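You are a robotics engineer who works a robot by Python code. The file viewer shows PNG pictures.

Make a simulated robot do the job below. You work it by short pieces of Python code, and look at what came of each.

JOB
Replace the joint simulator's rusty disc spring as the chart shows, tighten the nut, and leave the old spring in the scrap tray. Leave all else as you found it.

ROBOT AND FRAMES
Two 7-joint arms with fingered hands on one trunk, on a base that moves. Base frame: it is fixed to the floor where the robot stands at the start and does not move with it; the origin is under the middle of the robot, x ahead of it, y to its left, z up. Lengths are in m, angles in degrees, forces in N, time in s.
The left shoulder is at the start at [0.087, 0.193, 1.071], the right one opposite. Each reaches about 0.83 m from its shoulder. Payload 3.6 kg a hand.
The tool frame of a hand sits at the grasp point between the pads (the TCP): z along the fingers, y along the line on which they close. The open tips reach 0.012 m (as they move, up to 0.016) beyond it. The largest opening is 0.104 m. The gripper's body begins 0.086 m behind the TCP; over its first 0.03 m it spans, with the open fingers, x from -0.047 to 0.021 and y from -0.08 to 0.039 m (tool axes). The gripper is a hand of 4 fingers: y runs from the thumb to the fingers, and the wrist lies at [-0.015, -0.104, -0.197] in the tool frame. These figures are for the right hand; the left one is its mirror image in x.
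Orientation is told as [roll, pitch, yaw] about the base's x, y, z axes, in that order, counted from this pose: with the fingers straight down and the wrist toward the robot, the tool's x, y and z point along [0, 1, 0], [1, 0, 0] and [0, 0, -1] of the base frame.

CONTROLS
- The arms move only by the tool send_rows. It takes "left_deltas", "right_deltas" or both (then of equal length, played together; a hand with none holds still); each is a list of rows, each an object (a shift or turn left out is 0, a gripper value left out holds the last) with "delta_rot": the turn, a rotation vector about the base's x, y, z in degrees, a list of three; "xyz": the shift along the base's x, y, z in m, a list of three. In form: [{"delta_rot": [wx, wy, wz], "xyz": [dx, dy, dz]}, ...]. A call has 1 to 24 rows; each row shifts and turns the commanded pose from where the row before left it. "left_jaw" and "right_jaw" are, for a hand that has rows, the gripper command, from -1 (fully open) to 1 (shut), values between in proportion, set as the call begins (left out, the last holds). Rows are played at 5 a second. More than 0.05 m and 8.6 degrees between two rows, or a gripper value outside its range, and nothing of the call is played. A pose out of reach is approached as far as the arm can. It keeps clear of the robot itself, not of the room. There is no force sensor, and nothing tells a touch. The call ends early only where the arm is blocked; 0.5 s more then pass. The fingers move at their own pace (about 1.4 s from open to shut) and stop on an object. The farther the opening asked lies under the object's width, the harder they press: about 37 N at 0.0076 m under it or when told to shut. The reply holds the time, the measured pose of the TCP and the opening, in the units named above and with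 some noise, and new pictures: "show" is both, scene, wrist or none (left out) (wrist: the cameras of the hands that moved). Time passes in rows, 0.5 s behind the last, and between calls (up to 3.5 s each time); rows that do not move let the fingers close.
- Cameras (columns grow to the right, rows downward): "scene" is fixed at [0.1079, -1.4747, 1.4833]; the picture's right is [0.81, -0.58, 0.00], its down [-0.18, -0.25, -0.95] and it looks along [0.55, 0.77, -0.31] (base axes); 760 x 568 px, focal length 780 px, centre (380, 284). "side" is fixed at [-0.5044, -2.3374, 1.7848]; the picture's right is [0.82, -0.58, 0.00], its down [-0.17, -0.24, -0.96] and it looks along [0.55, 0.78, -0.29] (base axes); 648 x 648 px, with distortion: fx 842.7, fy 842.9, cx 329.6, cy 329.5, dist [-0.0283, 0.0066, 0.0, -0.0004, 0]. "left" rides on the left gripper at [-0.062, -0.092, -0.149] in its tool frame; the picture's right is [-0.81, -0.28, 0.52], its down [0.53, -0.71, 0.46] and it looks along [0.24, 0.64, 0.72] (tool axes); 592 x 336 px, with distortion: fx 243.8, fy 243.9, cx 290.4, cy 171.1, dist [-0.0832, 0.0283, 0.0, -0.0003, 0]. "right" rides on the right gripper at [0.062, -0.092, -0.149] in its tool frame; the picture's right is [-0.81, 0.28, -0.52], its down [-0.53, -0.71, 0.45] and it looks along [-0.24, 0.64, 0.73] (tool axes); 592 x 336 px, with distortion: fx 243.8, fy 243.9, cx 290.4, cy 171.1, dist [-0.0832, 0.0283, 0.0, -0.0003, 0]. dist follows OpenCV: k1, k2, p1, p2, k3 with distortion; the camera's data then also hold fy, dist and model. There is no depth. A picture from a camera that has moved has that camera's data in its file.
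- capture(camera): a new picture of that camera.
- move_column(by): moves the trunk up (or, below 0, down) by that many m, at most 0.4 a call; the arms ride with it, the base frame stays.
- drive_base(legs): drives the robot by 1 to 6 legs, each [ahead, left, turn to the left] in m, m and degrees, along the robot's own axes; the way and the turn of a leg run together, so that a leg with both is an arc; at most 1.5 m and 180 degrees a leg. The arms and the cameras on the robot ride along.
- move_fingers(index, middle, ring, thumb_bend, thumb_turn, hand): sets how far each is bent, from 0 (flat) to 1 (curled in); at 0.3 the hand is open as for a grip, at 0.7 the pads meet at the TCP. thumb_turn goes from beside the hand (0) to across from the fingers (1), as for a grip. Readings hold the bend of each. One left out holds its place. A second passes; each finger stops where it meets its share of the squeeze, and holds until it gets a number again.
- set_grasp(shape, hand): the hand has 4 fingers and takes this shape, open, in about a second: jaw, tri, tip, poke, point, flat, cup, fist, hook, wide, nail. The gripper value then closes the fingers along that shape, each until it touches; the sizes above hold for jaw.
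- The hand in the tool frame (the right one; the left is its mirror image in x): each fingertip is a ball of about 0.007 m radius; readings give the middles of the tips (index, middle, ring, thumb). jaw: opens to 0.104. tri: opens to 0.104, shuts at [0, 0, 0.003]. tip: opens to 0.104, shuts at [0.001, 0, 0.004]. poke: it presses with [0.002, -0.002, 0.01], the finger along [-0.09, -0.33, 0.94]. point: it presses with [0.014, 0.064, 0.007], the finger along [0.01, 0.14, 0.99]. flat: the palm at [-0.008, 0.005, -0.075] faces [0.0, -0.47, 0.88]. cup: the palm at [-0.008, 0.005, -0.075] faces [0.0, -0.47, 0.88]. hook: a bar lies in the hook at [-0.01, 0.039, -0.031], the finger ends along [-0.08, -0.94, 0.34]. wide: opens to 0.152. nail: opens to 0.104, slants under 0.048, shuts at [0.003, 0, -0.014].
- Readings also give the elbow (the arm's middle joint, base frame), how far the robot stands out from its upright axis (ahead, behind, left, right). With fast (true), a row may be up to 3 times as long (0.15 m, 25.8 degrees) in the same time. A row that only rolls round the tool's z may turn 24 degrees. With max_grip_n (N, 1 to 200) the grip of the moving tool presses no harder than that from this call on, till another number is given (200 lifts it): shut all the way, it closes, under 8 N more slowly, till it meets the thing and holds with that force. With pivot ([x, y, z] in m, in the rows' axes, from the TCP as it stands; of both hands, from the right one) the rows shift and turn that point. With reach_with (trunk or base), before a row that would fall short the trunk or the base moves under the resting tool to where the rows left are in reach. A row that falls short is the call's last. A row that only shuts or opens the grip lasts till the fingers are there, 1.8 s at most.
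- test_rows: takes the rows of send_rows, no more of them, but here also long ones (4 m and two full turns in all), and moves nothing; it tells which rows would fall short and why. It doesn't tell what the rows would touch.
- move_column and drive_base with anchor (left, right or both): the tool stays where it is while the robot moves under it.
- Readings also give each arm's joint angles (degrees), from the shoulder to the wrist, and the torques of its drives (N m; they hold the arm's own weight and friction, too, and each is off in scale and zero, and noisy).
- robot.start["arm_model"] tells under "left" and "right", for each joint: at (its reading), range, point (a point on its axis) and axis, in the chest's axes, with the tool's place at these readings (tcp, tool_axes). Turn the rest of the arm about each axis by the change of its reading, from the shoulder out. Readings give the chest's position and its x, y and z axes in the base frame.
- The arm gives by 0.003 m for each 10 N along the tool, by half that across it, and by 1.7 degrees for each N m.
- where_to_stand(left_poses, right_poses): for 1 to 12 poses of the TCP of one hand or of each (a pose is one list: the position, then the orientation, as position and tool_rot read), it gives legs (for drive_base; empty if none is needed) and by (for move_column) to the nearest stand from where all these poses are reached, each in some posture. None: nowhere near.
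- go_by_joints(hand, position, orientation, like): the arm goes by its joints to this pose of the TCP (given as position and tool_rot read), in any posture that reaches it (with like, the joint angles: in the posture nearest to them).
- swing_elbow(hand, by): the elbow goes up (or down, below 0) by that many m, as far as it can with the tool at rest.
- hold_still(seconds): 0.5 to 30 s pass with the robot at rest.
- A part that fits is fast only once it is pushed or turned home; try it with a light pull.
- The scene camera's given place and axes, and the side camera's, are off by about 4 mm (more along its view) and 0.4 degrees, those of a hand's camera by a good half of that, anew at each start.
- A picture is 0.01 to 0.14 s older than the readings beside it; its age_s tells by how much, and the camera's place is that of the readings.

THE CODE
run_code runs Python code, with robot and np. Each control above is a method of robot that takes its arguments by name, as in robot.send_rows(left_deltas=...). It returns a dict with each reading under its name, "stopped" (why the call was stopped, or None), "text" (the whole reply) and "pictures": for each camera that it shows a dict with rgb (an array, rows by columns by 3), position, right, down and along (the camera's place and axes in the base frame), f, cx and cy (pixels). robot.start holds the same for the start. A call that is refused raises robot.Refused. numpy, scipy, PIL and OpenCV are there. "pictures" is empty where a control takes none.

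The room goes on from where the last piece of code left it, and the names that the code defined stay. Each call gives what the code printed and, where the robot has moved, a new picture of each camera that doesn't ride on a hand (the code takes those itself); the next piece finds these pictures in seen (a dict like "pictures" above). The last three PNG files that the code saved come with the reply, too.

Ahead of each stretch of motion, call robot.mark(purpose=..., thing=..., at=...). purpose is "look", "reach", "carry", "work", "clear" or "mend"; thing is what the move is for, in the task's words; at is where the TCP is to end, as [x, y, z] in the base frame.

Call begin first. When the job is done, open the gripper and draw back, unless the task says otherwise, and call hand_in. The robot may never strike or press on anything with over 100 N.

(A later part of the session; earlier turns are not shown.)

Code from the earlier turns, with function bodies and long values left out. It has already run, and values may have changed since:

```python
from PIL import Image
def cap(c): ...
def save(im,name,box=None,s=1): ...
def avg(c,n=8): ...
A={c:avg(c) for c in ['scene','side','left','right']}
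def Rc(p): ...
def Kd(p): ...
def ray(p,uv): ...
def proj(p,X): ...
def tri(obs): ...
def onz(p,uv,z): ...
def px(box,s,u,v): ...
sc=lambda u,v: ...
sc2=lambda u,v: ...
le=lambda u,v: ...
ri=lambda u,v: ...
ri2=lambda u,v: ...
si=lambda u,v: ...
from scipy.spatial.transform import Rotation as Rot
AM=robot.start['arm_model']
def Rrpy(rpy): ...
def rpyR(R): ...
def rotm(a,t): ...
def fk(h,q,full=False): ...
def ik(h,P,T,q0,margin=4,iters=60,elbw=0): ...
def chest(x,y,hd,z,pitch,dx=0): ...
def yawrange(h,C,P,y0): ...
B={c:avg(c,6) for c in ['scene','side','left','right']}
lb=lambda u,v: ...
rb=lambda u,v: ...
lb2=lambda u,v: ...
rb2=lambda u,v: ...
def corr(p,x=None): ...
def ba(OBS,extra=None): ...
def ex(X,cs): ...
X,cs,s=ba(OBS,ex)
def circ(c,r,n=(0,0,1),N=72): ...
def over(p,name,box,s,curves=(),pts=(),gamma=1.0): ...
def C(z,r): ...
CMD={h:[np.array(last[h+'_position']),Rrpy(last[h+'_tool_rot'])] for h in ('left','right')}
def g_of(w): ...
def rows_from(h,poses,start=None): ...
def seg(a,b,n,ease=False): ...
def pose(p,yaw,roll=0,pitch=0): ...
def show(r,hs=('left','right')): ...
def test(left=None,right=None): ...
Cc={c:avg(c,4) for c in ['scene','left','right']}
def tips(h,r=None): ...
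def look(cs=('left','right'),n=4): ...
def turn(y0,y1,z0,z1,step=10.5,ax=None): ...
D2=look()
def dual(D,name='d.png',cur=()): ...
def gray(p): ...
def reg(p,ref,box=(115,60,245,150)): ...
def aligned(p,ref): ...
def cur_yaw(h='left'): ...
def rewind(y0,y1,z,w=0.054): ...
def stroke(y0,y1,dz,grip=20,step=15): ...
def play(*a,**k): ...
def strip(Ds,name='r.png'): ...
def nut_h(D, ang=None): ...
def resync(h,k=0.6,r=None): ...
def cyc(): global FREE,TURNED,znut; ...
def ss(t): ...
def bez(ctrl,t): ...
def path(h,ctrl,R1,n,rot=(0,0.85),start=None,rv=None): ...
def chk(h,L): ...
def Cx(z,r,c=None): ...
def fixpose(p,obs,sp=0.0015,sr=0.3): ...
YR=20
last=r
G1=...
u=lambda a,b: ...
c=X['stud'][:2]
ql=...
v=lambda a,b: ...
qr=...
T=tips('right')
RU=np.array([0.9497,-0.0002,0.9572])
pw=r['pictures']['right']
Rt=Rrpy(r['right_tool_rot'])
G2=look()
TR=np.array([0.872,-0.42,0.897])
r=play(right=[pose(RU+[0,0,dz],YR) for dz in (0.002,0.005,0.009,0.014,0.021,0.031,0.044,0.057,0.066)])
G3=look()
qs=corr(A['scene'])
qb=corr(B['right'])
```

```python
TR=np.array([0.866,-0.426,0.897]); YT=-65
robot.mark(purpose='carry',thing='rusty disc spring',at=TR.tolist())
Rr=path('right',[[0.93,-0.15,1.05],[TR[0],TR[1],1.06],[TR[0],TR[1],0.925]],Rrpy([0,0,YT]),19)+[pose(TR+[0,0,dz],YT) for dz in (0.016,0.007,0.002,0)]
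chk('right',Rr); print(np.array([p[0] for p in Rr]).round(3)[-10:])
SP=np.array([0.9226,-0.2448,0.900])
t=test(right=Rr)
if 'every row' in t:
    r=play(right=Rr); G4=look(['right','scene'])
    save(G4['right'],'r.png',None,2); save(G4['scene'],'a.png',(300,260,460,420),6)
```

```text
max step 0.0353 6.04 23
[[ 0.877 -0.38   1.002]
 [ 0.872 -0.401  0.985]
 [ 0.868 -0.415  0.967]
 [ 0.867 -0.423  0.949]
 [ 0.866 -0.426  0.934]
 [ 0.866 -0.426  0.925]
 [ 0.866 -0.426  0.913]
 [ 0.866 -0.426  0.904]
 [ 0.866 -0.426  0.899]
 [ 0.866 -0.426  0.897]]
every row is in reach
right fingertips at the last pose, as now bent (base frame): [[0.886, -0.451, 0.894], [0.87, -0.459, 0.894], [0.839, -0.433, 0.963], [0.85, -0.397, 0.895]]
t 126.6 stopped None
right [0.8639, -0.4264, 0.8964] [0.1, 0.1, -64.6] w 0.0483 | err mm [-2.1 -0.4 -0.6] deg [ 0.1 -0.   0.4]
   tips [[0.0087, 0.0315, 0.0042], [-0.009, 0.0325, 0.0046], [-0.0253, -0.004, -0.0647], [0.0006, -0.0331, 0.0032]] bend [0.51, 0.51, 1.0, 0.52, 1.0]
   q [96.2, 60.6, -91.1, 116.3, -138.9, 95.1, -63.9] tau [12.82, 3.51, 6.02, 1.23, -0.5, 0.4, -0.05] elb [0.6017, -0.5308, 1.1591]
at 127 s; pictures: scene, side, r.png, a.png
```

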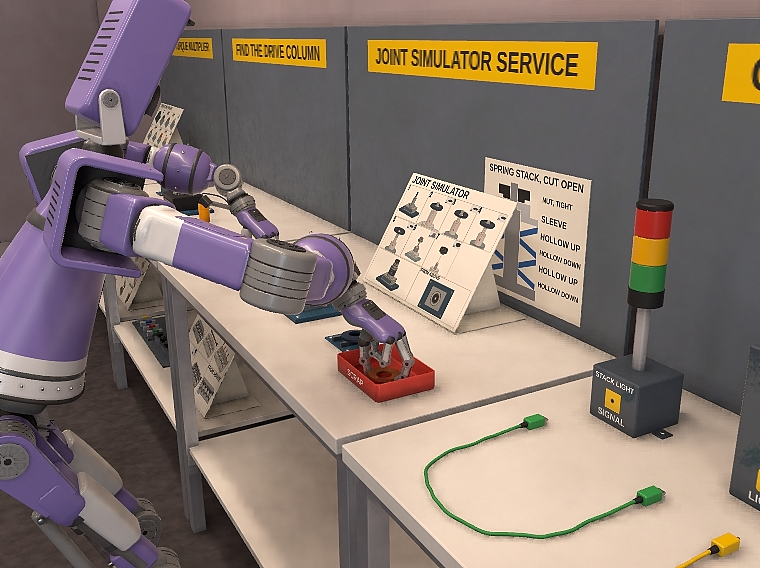

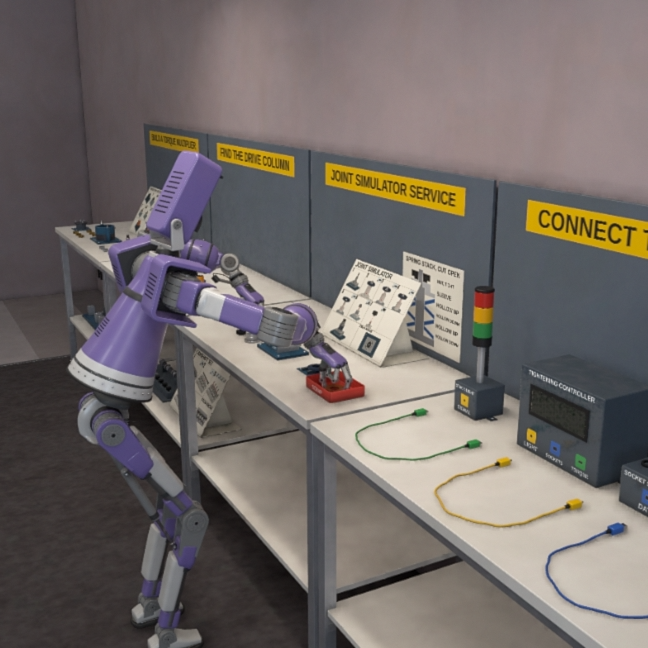

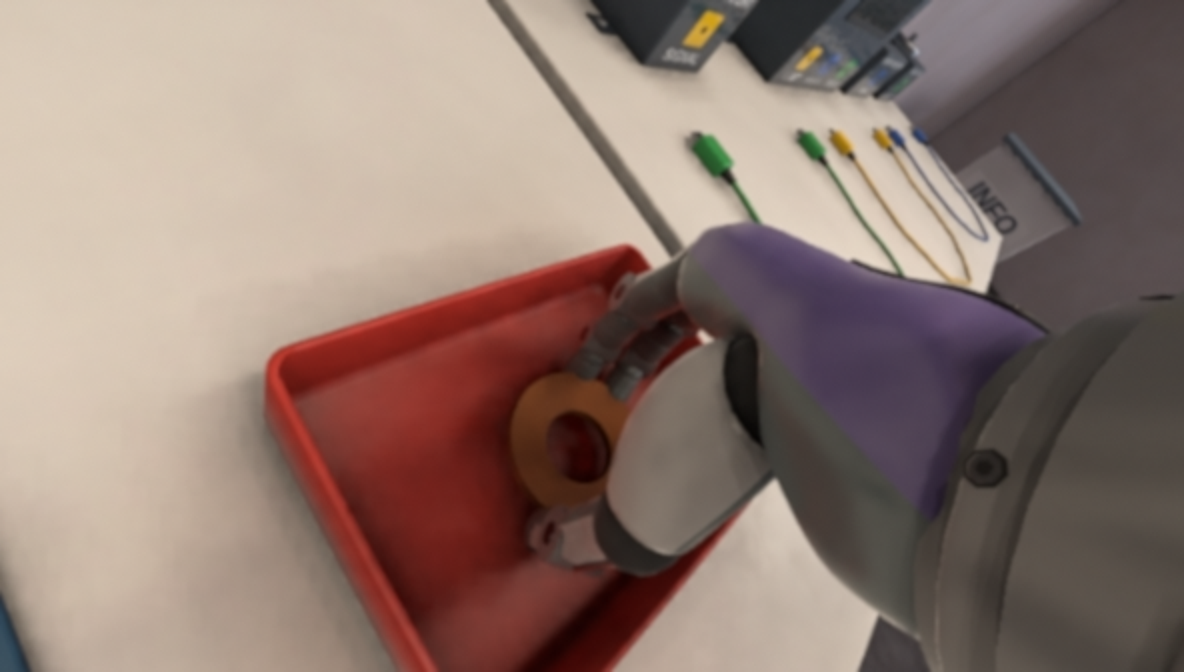

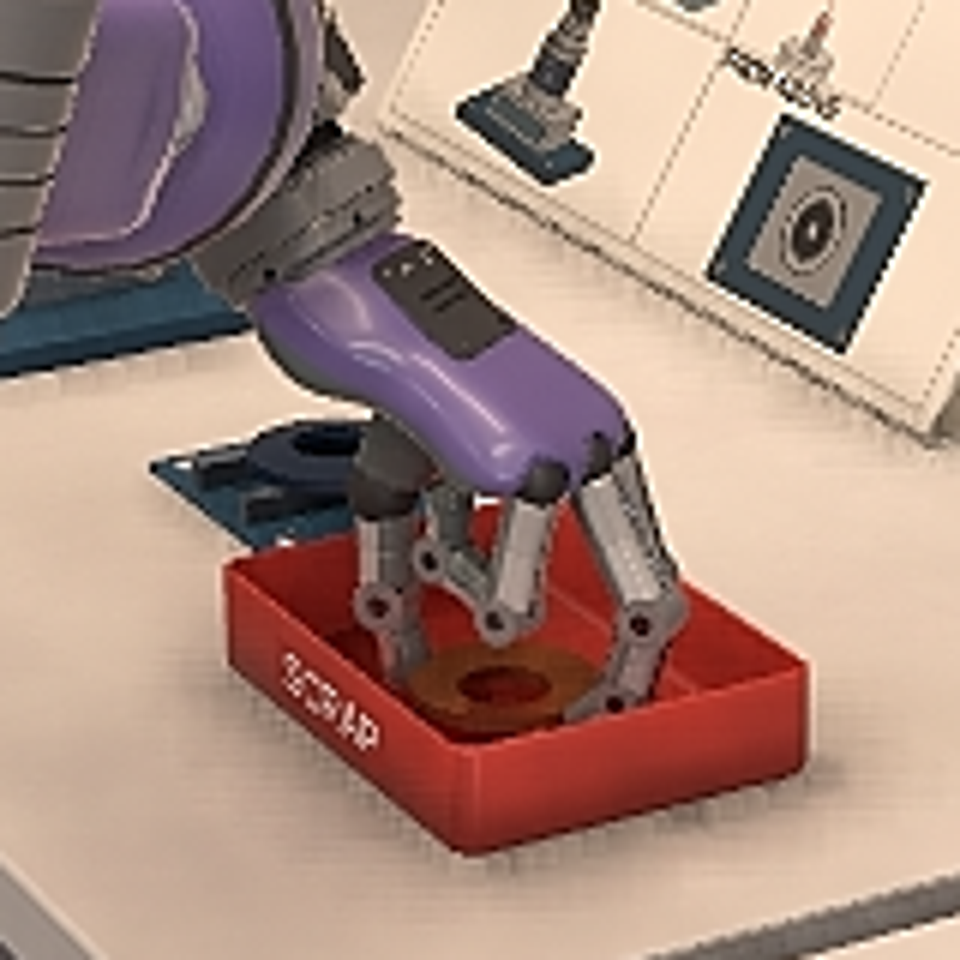

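```python
def sp_curves(c,zr,zh): return [circ([c[0],c[1],zr],0.028),circ([c[0],c[1],zr-0.0045],0.028),circ([c[0],c[1],zh],0.0138)]
c=X['hole'][:2]; cv=sp_curves(c,0.899,0.9018)
u=lambda a,b:px((170,0),7,a,b)
qg=fixpose(G3['left'],[(X['rfl'],u(908,257)),(X['rnl'],u(1112,158)),(X['snr'],u(1158,447)),(X['snl'],u(1130,1085)),(np.r_[X['stud'][:2],1.0045],u(508,313))])
w=lambda a,b:px((0,0),2,a,b)
qd=fixpose(D2['left'],[(X['rfl'],w(663,230)),(X['rnl'],w(739,209)),(X['rnr'],w(737,136)),(X['snr'],w(777,360)),(X['sfr'],w(621,381)),(X['sfl'],w(594,637))])
qc=fixpose(Cc['right'],[(X['rfl'],w(505,432)),(X['rnl'],w(417,463)),(X['rnr'],w(469,601)),(X['snr'],w(317,268)),(X['sfr'],w(464,256)),(X['snl'],w(261,89))])
a=over(A['scene'],None,(330,320,380,355),16,cv,gamma=0.55); b=over(qg,None,(285,0,335,35),16,cv,gamma=0.55)
c_=over(qd,None,(320,62,380,112),13.34,cv,gamma=0.55); d=over(qc,None,(215,220,295,287),10,cv,gamma=0.55)
Image.fromarray(np.hstack([a,b])).save('a.png'); Image.fromarray(np.hstack([c_[:660],d[:660]])).save('b.png')
```

```text
fix [2.  0.2 0.9] [-0.05  0.05  0.04] res [-0.5  0.1  0.  -0.   0.1 -0.4 -0.2  0.2  0.5  0.1]
fix [-0.1  1.3 -0.6] [-0.08  0.12  0.27] res [ 0.3 -0.1  0.3 -0.1 -0.7 -0.2 -0.1  0.5 -0.  -0.2  0.1  0. ]
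fix [-1.6 -1.1  1.8] [ 0.07  0.07 -0.17] res [-0.4  0.2 -0.2 -0.2  0.2 -0.   0.2 -0.2  0.  -0.1  0.1  0.3]
at 127 s; pictures: a.png, b.png
```

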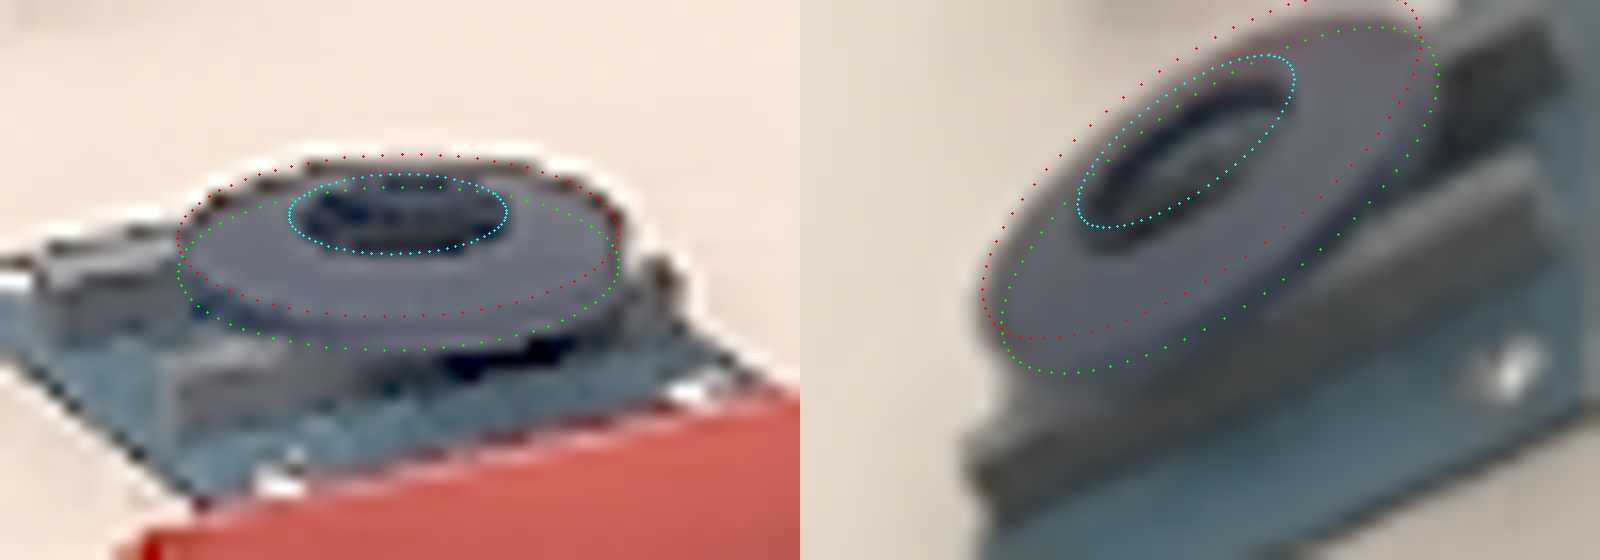

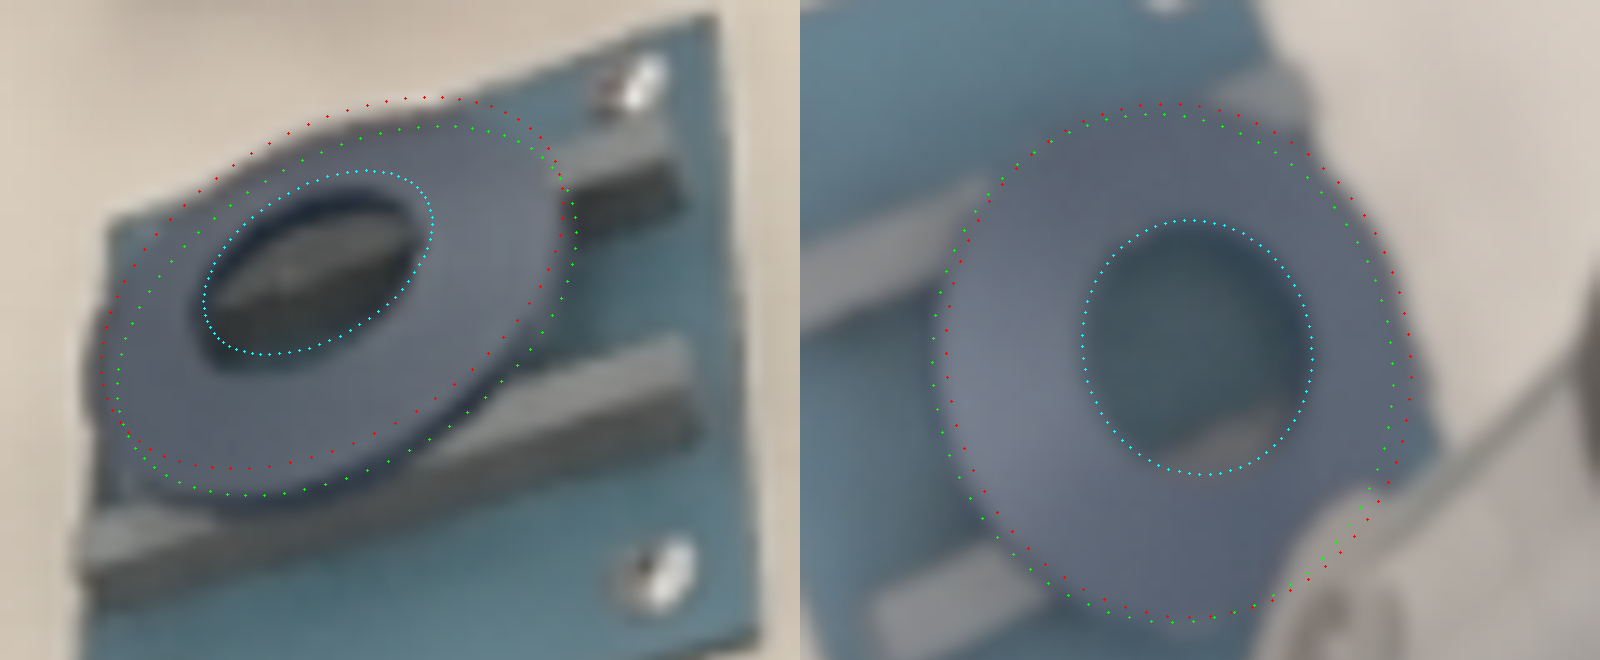

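```python
c=np.array([0.9234,-0.2443]); cv=sp_curves(c,0.897,0.900)
a=over(A['scene'],None,(330,320,380,355),16,cv,gamma=0.55); b=over(qg,None,(285,0,335,35),16,cv,gamma=0.55)
c_=over(qd,None,(320,62,380,112),13.34,cv,gamma=0.55); d=over(qc,None,(215,220,295,287),10,cv,gamma=0.55)
Image.fromarray(np.vstack([np.hstack([a,b]),np.hstack([c_[:660],d[:660]])])).save('b.png')
CH=(np.array(last['chest position']),np.array(last['chest axes']).T)
print(CH)
def ikw(h,P,R,q0,**k): return ik(h,CH[1].T@(P-CH[0]),CH[1].T@R,q0,**k)
def follow(h,poses,q0):
    q=np.array(q0,float); qs=[]; 
    for P,R in poses:
        q,e=ikw(h,P,R,q,iters=30)
        if e>1e-3: return None
        qs.append(q)
    return np.array(qs)
def marg(h,q):
    rg=np.array(AM[h]['range']); return np.minimum(q-rg[:,0],rg[:,1]-q).min()
SP=np.array([0.9234,-0.2443,0.898]); YS=-90
qr0=follow('right',seg(CMD['right'],pose(SP+[0,0,0.05],YS),6),last['right_joint angles'])[-1]; print(qr0.round())
ql0=np.array(last['left_joint angles']); print(ql0)
def frame(z,phi):
    z=np.array(z,float); z/=np.linalg.norm(z); f=np.array([0.991,-0.131,0]); y0=f-z*(f@z); y0/=np.linalg.norm(y0)
    y=rotm(z,np.radians(phi))@y0; return np.c_[np.cross(y,z),y,z]
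res=[]
for P in ([0.90,-0.10,1.10],[0.95,-0.10,1.12],[0.92,-0.10,1.18]):
  P=np.array(P)
  for az,el in ((82,0),(82,-20),(82,20),(62,0),(102,0)):
    zd=np.array([np.cos(np.radians(az))*np.cos(np.radians(el)),np.sin(np.radians(az))*np.cos(np.radians(el)),np.sin(np.radians(el))])
    for phi in range(-90,91,30):
        Rr_=frame(zd,phi); qs=follow('right',seg(pose(SP+[0,0,0.05],YS),[P,Rr_],8),qr0)
        if qs is None: continue
        for s in (90,-90):
            y=rotm(zd,np.radians(s))@Rr_[:,1]; Rl=np.c_[np.cross(y,-zd),y,-zd]
            ql=follow('left',seg(CMD['left'],[P-(-zd)*0.05,Rl],8)+[[P,Rl]],ql0)
            if ql is None: continue
            cost=np.abs(np.diff(qs,axis=0)).sum()+np.abs(np.diff(ql,axis=0)).sum()
            res.append((cost,P,az,el,phi,s,marg('right',qs[-1]),marg('left',ql[-1]),np.degrees(Rot.from_matrix(Rr_@Rrpy([0,0,YS]).T).magnitude()),np.degrees(Rot.from_matrix(Rl@CMD['left'][1].T).magnitude()),qs[-1].round(),ql[-1].round()))
res.sort(key=lambda x:x[0])
for x in res[:25]: print(*[np.round(v,2) if not isinstance(v,float) else round(v) for v in x])
```

```text
(array([ 0.4765, -0.0647,  1.2195]), array([[ 0.9044,  0.1332,  0.4054],
       [-0.1216,  0.9911, -0.0545],
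       [-0.409 ,  0.    ,  0.9125]]))
[ 114.   20. -102.   92. -107.  111.  -28.]
[ 125.7   76.1 -116.5  104.   117.4  -46.4  -49.5]
435 [ 0.95 -0.1   1.12] 82 20 90 -90 48 14 110 91 [ 83.  41. -57.  96. -56.  53. -57.] [ 138.   55. -126.  119.  150.    9.   24.]
438 [ 0.95 -0.1   1.12] 62 0 90 -90 30 6 93 97 [ 97.  45. -66. 114. -93.  53.  -5.] [ 82.  51. -64.  97. 158. -32.   3.]
446 [ 0.92 -0.1   1.18] 82 0 90 -90 40 6 90 105 [102.  42. -60. 104. -67.  67. -31.] [102.  64. -85. 125. 158.   8.  14.]
450 [ 0.92 -0.1   1.18] 62 0 90 -90 24 8 93 97 [103.  47. -62. 120. -89.  58.   2.] [ 90.  57. -67. 107. 156. -26.  13.]
453 [ 0.92 -0.1   1.18] 82 20 60 -90 26 7 111 76 [ 88.  52. -62. 118. -78.  28. -52.] [103.  63. -82. 121. 157.  -2. -17.]
455 [ 0.95 -0.1   1.12] 82 0 90 -90 47 7 90 105 [ 96.  40. -63.  97. -70.  64. -40.] [ 80.  58. -69. 116. 157.   1.   4.]
460 [ 0.95 -0.1   1.12] 82 -20 90 -90 35 6 70 121 [108.  33. -68.  94. -78.  80. -29.] [ 49.  40. -36. 110. 158. -10.  -5.]
472 [ 0.95 -0.1   1.12] 82 -20 60 -90 35 7 73 113 [107.  40. -71. 109. -94.  65. -41.] [ 41.  21. -21.  99. 157. -30. -41.]
473 [ 0.9 -0.1  1.1] 62 0 90 -90 18 8 93 97 [ 94.  51. -68. 126. -99.  49.   3.] [ 74.  55. -62. 108. 156. -26.   1.]
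473 [ 0.92 -0.1   1.18] 62 0 60 -90 14 7 90 91 [ 105.   48.  -68.  130. -119.   56.    3.] [ 67.  43. -41. 100. 157. -37. -21.]
477 [ 0.95 -0.1   1.12] 62 0 60 -90 19 6 90 91 [  98.   47.  -73.  125. -127.   49.   -0.] [ 65.  37. -42.  87. 158. -47. -30.]
485 [ 0.9 -0.1  1.1] 82 -20 60 -90 23 7 73 113 [105.  46. -73. 121. -99.  63. -33.] [ 31.  22. -20. 107. 157. -30. -45.]
486 [ 0.95 -0.1   1.12] 82 0 60 -90 33 7 92 94 [ 96.  47. -68. 111. -89.  44. -48.] [ 53.  42. -36. 106. 157. -18. -36.]
487 [ 0.92 -0.1   1.18] 82 -20 60 -90 31 7 73 113 [113.  41. -67. 113. -89.  71. -36.] [ 41.  27. -23. 113. 157. -18. -35.]
488 [ 0.92 -0.1   1.18] 82 -20 90 -90 30 6 70 121 [114.  35. -64.  98. -73.  85. -23.] [ 55.  48. -41. 122. 158.   1.   2.]
489 [ 0.95 -0.1   1.12] 82 20 60 -90 35 7 111 76 [ 81.  47. -62. 109. -71.  27. -68.] [ 85.  58. -69. 112. 157.  -8. -28.]
492 [ 0.92 -0.1   1.18] 82 -20 30 -90 21 7 85 110 [ 112.   49.  -73.  123. -108.   53.  -48.] [ 43.  13. -15.  99. 157. -43. -64.]
496 [ 0.92 -0.1   1.18] 82 0 30 -90 19 7 101 90 [ 101.   54.  -73.  125. -119.   30.  -38.] [ 52.  33. -26. 106. 157. -33. -59.]
496 [ 0.92 -0.1   1.18] 82 0 60 -90 27 8 92 94 [101.  49. -64. 117. -87.  50. -40.] [ 58.  49. -39. 118. 156.  -8. -27.]
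497 [ 0.9 -0.1  1.1] 82 -20 90 -90 36 7 70 121 [105.  40. -69. 108. -79.  76. -22.] [ 38.  41. -33. 118. 157.  -9. -11.]
502 [ 0.95 -0.1   1.12] 82 0 30 -90 26 7 101 90 [  97.   51.  -79.  118. -123.   22.  -41.] [ 51.  28. -26.  92. 157. -44. -66.]
503 [ 0.9 -0.1  1.1] 82 20 90 -90 35 7 110 91 [ 79.  48. -59. 109. -56.  46. -57.] [ 145.   54. -140.  130.  142.   20.   32.]
508 [ 0.9 -0.1  1.1] 62 0 60 -90 9 7 90 91 [  95.   52.  -75.  135. -135.   50.    8.] [ 56.  41. -39.  98. 157. -42. -32.]
508 [ 0.95 -0.1   1.12] 82 -20 30 -90 26 6 85 110 [ 107.   47.  -79.  118. -114.   45.  -51.] [ 45.  10. -14.  83. 158. -56. -69.]
510 [ 0.9 -0.1  1.1] 82 0 90 -90 33 7 90 105 [ 93.  47. -64. 111. -72.  59. -35.] [ 69.  61. -63. 125. 157.   6.  -2.]
at 127 s; pictures: b.png
```

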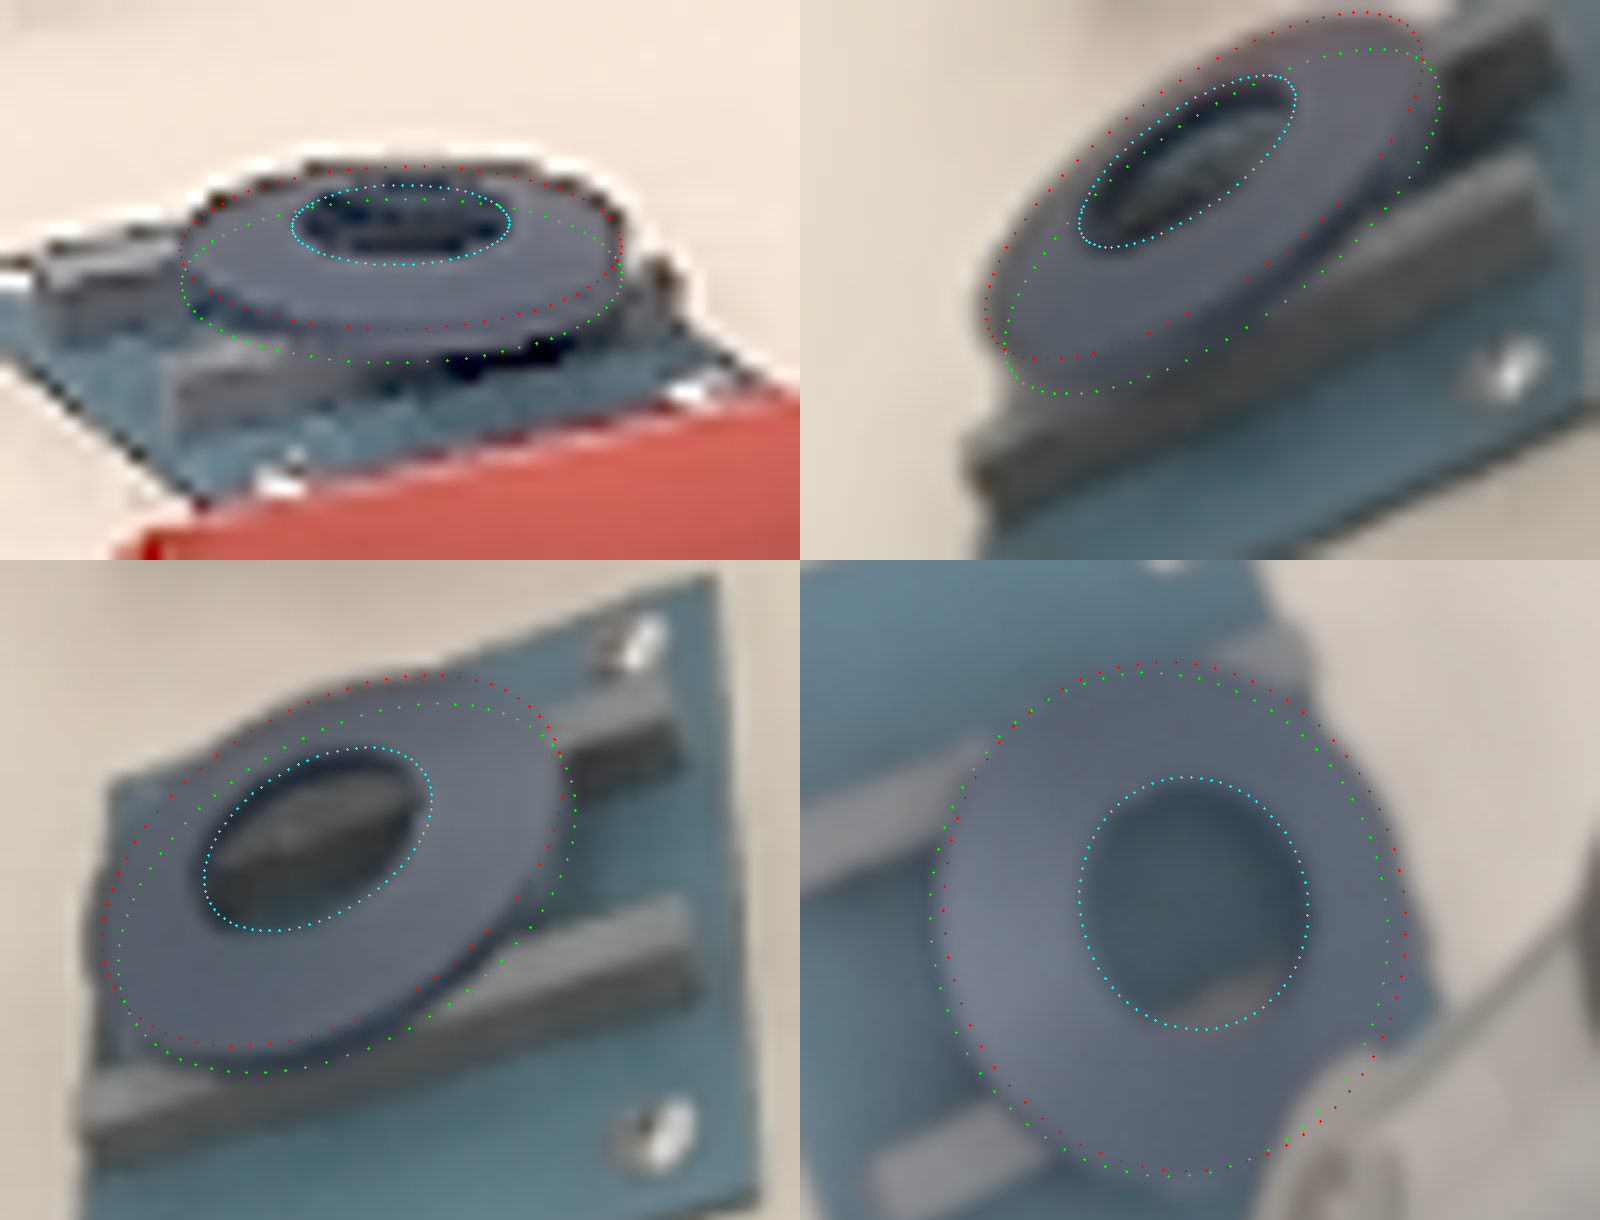

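```python
import time; t0=time.time()
res=[]
for P in ([0.93,-0.10,1.10],[0.93,-0.02,1.12]):
  P=np.array(P)
  for az in (55,70,85):
   for el in (20,35,50):
    zd=np.array([np.cos(np.radians(az))*np.cos(np.radians(el)),np.sin(np.radians(az))*np.cos(np.radians(el)),np.sin(np.radians(el))])
    for phi in (45,70,90,110):
        Rr_=frame(zd,phi); qs=follow('right',seg(pose(SP+[0,0,0.05],YS),[P,Rr_],6),qr0)
        if qs is None: continue
        for s in (-90,):
            y=rotm(zd,np.radians(s))@Rr_[:,1]; Rl=np.c_[np.cross(y,-zd),y,-zd]
            ql=follow('left',seg(CMD['left'],[P-(-zd)*0.05,Rl],6)+[[P,Rl]],ql0)
            if ql is None: continue
            cost=np.abs(np.diff(qs,axis=0)).sum()+np.abs(np.diff(ql,axis=0)).sum()
            mr,ml=marg('right',qs[-1]),marg('left',ql[-1])
            cost+=6*(max(0,25-mr)+max(0,25-ml)+max(0,30-np.abs(ql[:,5]).min())+max(0,30-np.abs(qs[:,5]).min()))
            res.append((cost,P,az,el,phi,s,mr,ml,np.degrees(Rot.from_matrix(Rr_@Rrpy([0,0,YS]).T).magnitude()),np.degrees(Rot.from_matrix(Rl@CMD['left'][1].T).magnitude()),qs[-1].round(),ql[-1].round()))
res.sort(key=lambda x:x[0])
for x in res[:16]: print(*[np.round(v,2) if not isinstance(v,float) else round(v) for v in x])
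print(time.time()-t0)
```

```text
388 [ 0.93 -0.02  1.12] 70 20 110 -90 41 25 116 98 [ 81.  33. -58. 103. -66.  46. -24.] [ 141.   67. -122.  113.  137.  -27.   50.]
431 [ 0.93 -0.02  1.12] 55 35 110 -90 36 24 136 88 [ 66.  31. -53. 108. -61.  29. -32.] [ 146.   56. -120.  104.  130.  -48.   55.]
438 [ 0.93 -0.02  1.12] 70 35 110 -90 46 21 130 92 [ 70.  29. -52.  98. -52.  44. -46.] [ 149.   63. -123.  116.  112.  -36.   74.]
442 [ 0.93 -0.02  1.12] 70 35 90 -90 37 26 127 78 [ 70.  33. -56. 107. -69.  29. -46.] [ 143.   67. -121.  116.  124.  -26.   42.]
460 [ 0.93 -0.1   1.1 ] 55 35 110 -90 38 25 136 88 [ 63.  42. -49. 106. -42.  37. -49.] [ 144.   43. -122.  104.  129.  -37.   64.]
470 [ 0.93 -0.02  1.12] 55 20 110 -90 30 13 122 93 [ 80.  36. -62. 114. -88.  31.   5.] [ 137.   60. -118.  100.  151.  -45.   34.]
474 [ 0.93 -0.1   1.1 ] 55 20 110 -90 31 13 122 93 [ 76.  48. -58. 113. -65.  34. -19.] [ 134.   49. -118.  100.  151.  -34.   38.]
491 [ 0.93 -0.02  1.12] 55 35 90 -90 28 24 131 74 [  72.   36.  -63.  116. -103.   15.   -4.] [ 139.   61. -116.  104.  140.  -41.   28.]
493 [ 0.93 -0.02  1.12] 70 20 90 -90 32 6 112 86 [ 83.  36. -62. 112. -88.  35. -19.] [ 129.   70. -113.  112.  158.  -22.    8.]
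503 [ 0.93 -0.1   1.1 ] 55 35 90 -90 30 27 131 74 [ 63.  45. -53. 114. -61.  20. -46.] [ 138.   48. -119.  104.  137.  -29.   35.]
509 [ 0.93 -0.02  1.12] 70 50 90 -90 44 22 141 71 [ 58.  23. -46. 100. -49.  34. -74.] [ 148.   62. -119.  118.  101.  -37.   64.]
515 [ 0.93 -0.02  1.12] 70 50 110 -90 44 19 144 88 [ 63.  21. -47.  90. -38.  50. -68.] [ 151.   57. -118.  118.   98.  -49.   88.]
520 [ 0.93 -0.02  1.12] 55 50 110 -90 44 19 149 85 [ 57.  21. -45.  97. -40.  40. -62.] [ 151.   52. -119.  109.  112.  -55.   74.]
520 [ 0.93 -0.02  1.12] 55 50 90 -90 38 23 145 68 [ 53.  23. -45. 106. -58.  24. -63.] [ 147.   57. -118.  109.  117.  -45.   49.]
526 [ 0.93 -0.02  1.12] 85 35 110 -90 48 17 126 97 [ 75.  25. -53.  87. -46.  59. -59.] [ 147.   67. -121.  127.   79.  -34.  107.]
526 [ 0.93 -0.02  1.12] 70 20 70 -90 25 7 110 77 [  83.   38.  -67.  119. -121.   30.   -4.] [ 87.  69. -68. 108. 157. -30. -14.]
2.9666671752929688
at 127 s; pictures: none, as the robot has not moved
```

```python
robot.mark(purpose='clear',thing='rusty disc spring',at=[0.868,-0.424,0.94])
r=play(right=[CMD['right']]+[pose(TR+[0,0,dz],YT) for dz in (0.006,0.022,0.045)],rj=g_of(0.066),quiet=True)
SP=np.array([0.9236,-0.2443,0.8982]); YS=-92
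robot.mark(purpose='reach',thing='new disc spring',at=SP.tolist())
Rr=path('right',[[0.872,-0.41,0.975],[SP[0],SP[1]-0.01,0.99],[SP[0],SP[1],0.925]],Rrpy([0,0,YS]),11)+[pose(SP+[0,0,0.02],YS)]
chk('right',Rr); print(np.array([p[0] for p in Rr]).round(3))
t=test(right=Rr+[pose(SP,YS)])
if 'every row' in t:
    r=play(right=Rr,rj=g_of(0.078)); G5=look(['left','right','scene'])
    cv=sp_curves(SP,0.897,0.900)
    over(G5['right'],'r.png',(190,120,400,320),5,cv,tips('right'),gamma=0.6)
    over(G5['left'],'l.png',(240,0,360,70),10,cv,tips('right'),gamma=0.7)
    over(G5['scene'],'a.png',(300,280,450,410),7,cv,tips('right'),gamma=0.7)
```

```text
max step 0.027 3.31 12
[[ 0.868 -0.421  0.949]
 [ 0.872 -0.408  0.956]
 [ 0.878 -0.39   0.963]
 [ 0.886 -0.368  0.968]
 [ 0.894 -0.343  0.97 ]
 [ 0.902 -0.317  0.97 ]
 [ 0.91  -0.292  0.966]
 [ 0.917 -0.271  0.958]
 [ 0.921 -0.255  0.946]
 [ 0.923 -0.247  0.933]
 [ 0.924 -0.244  0.925]
 [ 0.924 -0.244  0.918]]
every row is in reach
right fingertips at the last pose, as now bent (base frame): [[0.929, -0.285, 0.895], [0.911, -0.284, 0.895], [0.897, -0.237, 0.954], [0.923, -0.204, 0.896]]
t 131.6 stopped None
right [0.923, -0.2444, 0.9187] [0.1, -0.1, -91.9] w 0.0785 | err mm [-0.6 -0.1  0.5] deg [-0.1 -0.1  0.1]
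   tips [[0.0092, 0.0463, 0.0042], [-0.0086, 0.0458, 0.0038], [-0.0249, -0.0072, -0.0551], [0.0002, -0.0473, 0.0029]] bend [0.4, 0.4, 0.95, 0.4, 0.99]
   q [119.1, 16.6, -115.1, 89.2, -99.8, 100.4, -23.4] tau [17.02, 0.77, 4.92, -0.42, -0.26, 0.57, -0.05] elb [0.7614, -0.3628, 1.229]
at 132 s; pictures: scene, side, r.png, l.png, a.png
```

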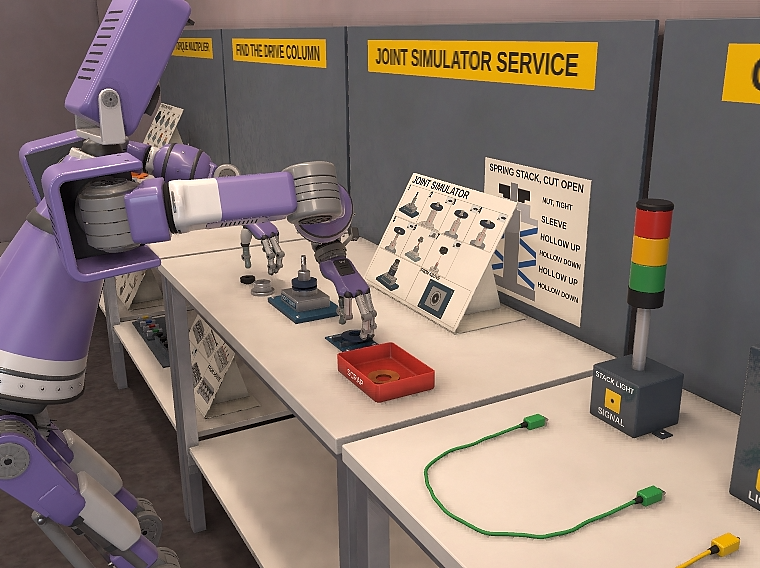

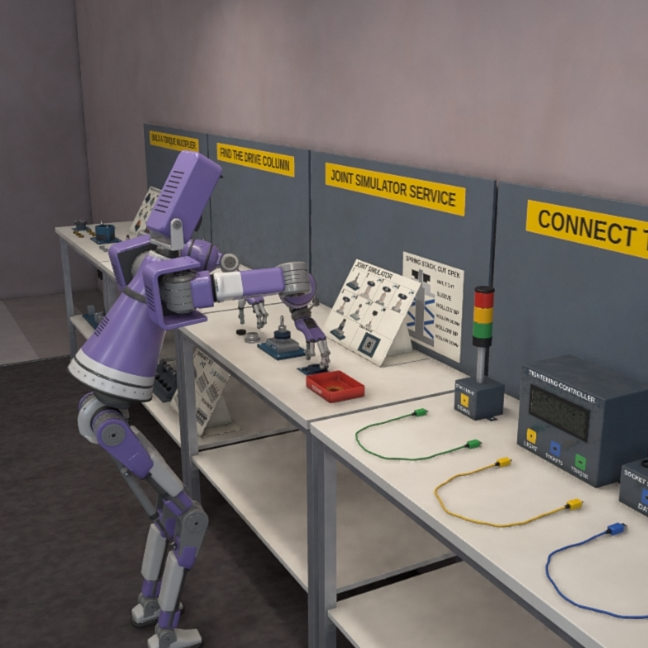

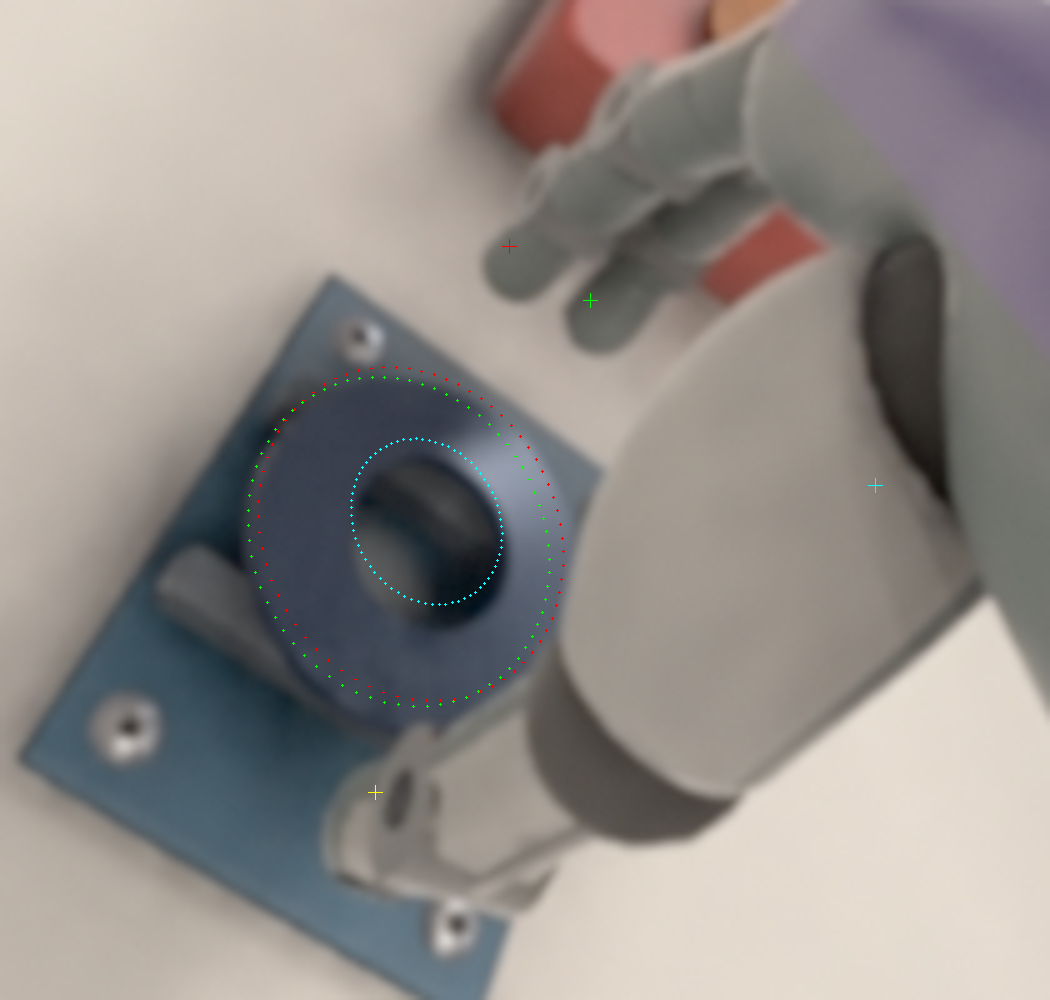

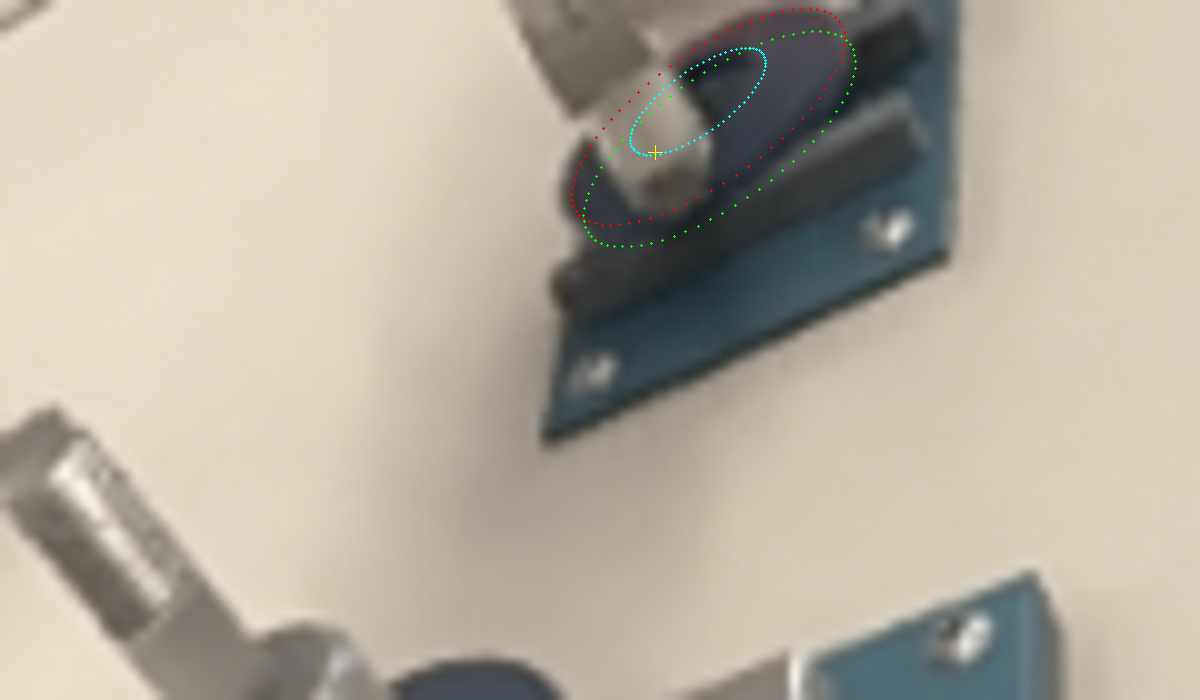

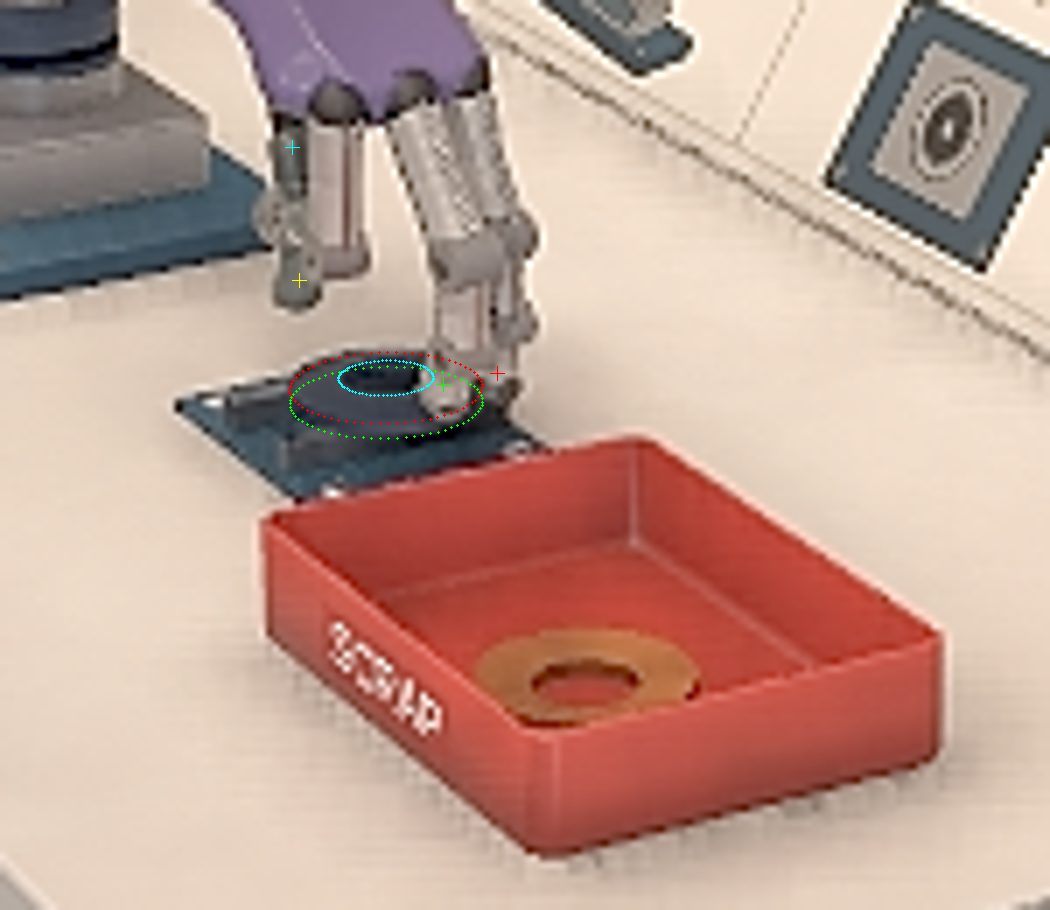

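```python
r=play(right=[pose(SP+[0,0,dz],YS) for dz in (0.013,0.006,0.002,0)],quiet=True)
r=play(rj=1.0,max_grip_n=12); G6=look(['left','right','scene'])
PH=np.array([0.93,-0.04,1.125])
robot.mark(purpose='carry',thing='new disc spring',at=PH.tolist())
r=play(right=[pose(SP+[0,0,dz],YS) for dz in (0.003,0.009,0.018,0.03)]); G7=look(['left','right','scene'])
Image.fromarray(np.hstack([over(G['right'],None,(220,140,380,300),5,gamma=0.6) for G in (G6,G7)])).save('r.png')
Image.fromarray(np.hstack([over(G['scene'],None,(320,295,390,360),11,gamma=0.6) for G in (G6,G7)])).save('a.png')
```

```text
t 134.8 stopped None
right [0.9233, -0.2455, 0.8979] [0.1, -0.1, -91.8] w 0.0487 | err mm [-0.3 -1.2 -0.3] deg [-0.1 -0.1  0.2]
   tips [[0.0087, 0.0301, 0.0039], [-0.0088, 0.0287, 0.0041], [-0.0246, -0.007, -0.0602], [-0.0003, -0.0352, 0.0028]] bend [0.52, 0.53, 0.98, 0.5, 1.0]
   q [118.4, 15.9, -117.3, 88.5, -100.1, 98.0, -22.6] tau [17.0, 0.05, 4.9, -0.32, -0.15, 0.8, -0.11] elb [0.7632, -0.3608, 1.218]
t 136.0 stopped None
right [0.9227, -0.2446, 0.9303] [0.1, -0.1, -91.8] w 0.048 | err mm [-0.9 -0.3  2.1] deg [-0.1 -0.1  0.2]
   tips [[0.0087, 0.0301, 0.0039], [-0.0088, 0.0287, 0.0041], [-0.0247, -0.0045, -0.0655], [-0.0003, -0.0352, 0.0028]] bend [0.52, 0.54, 1.0, 0.52, 1.0]
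   q [121.7, 16.8, -115.5, 90.2, -97.9, 100.7, -23.6] tau [16.99, 0.41, 5.0, -1.28, -0.15, 0.83, -0.12] elb [0.7642, -0.3595, 1.2361]
at 136 s; pictures: scene, side, r.png, a.png
```

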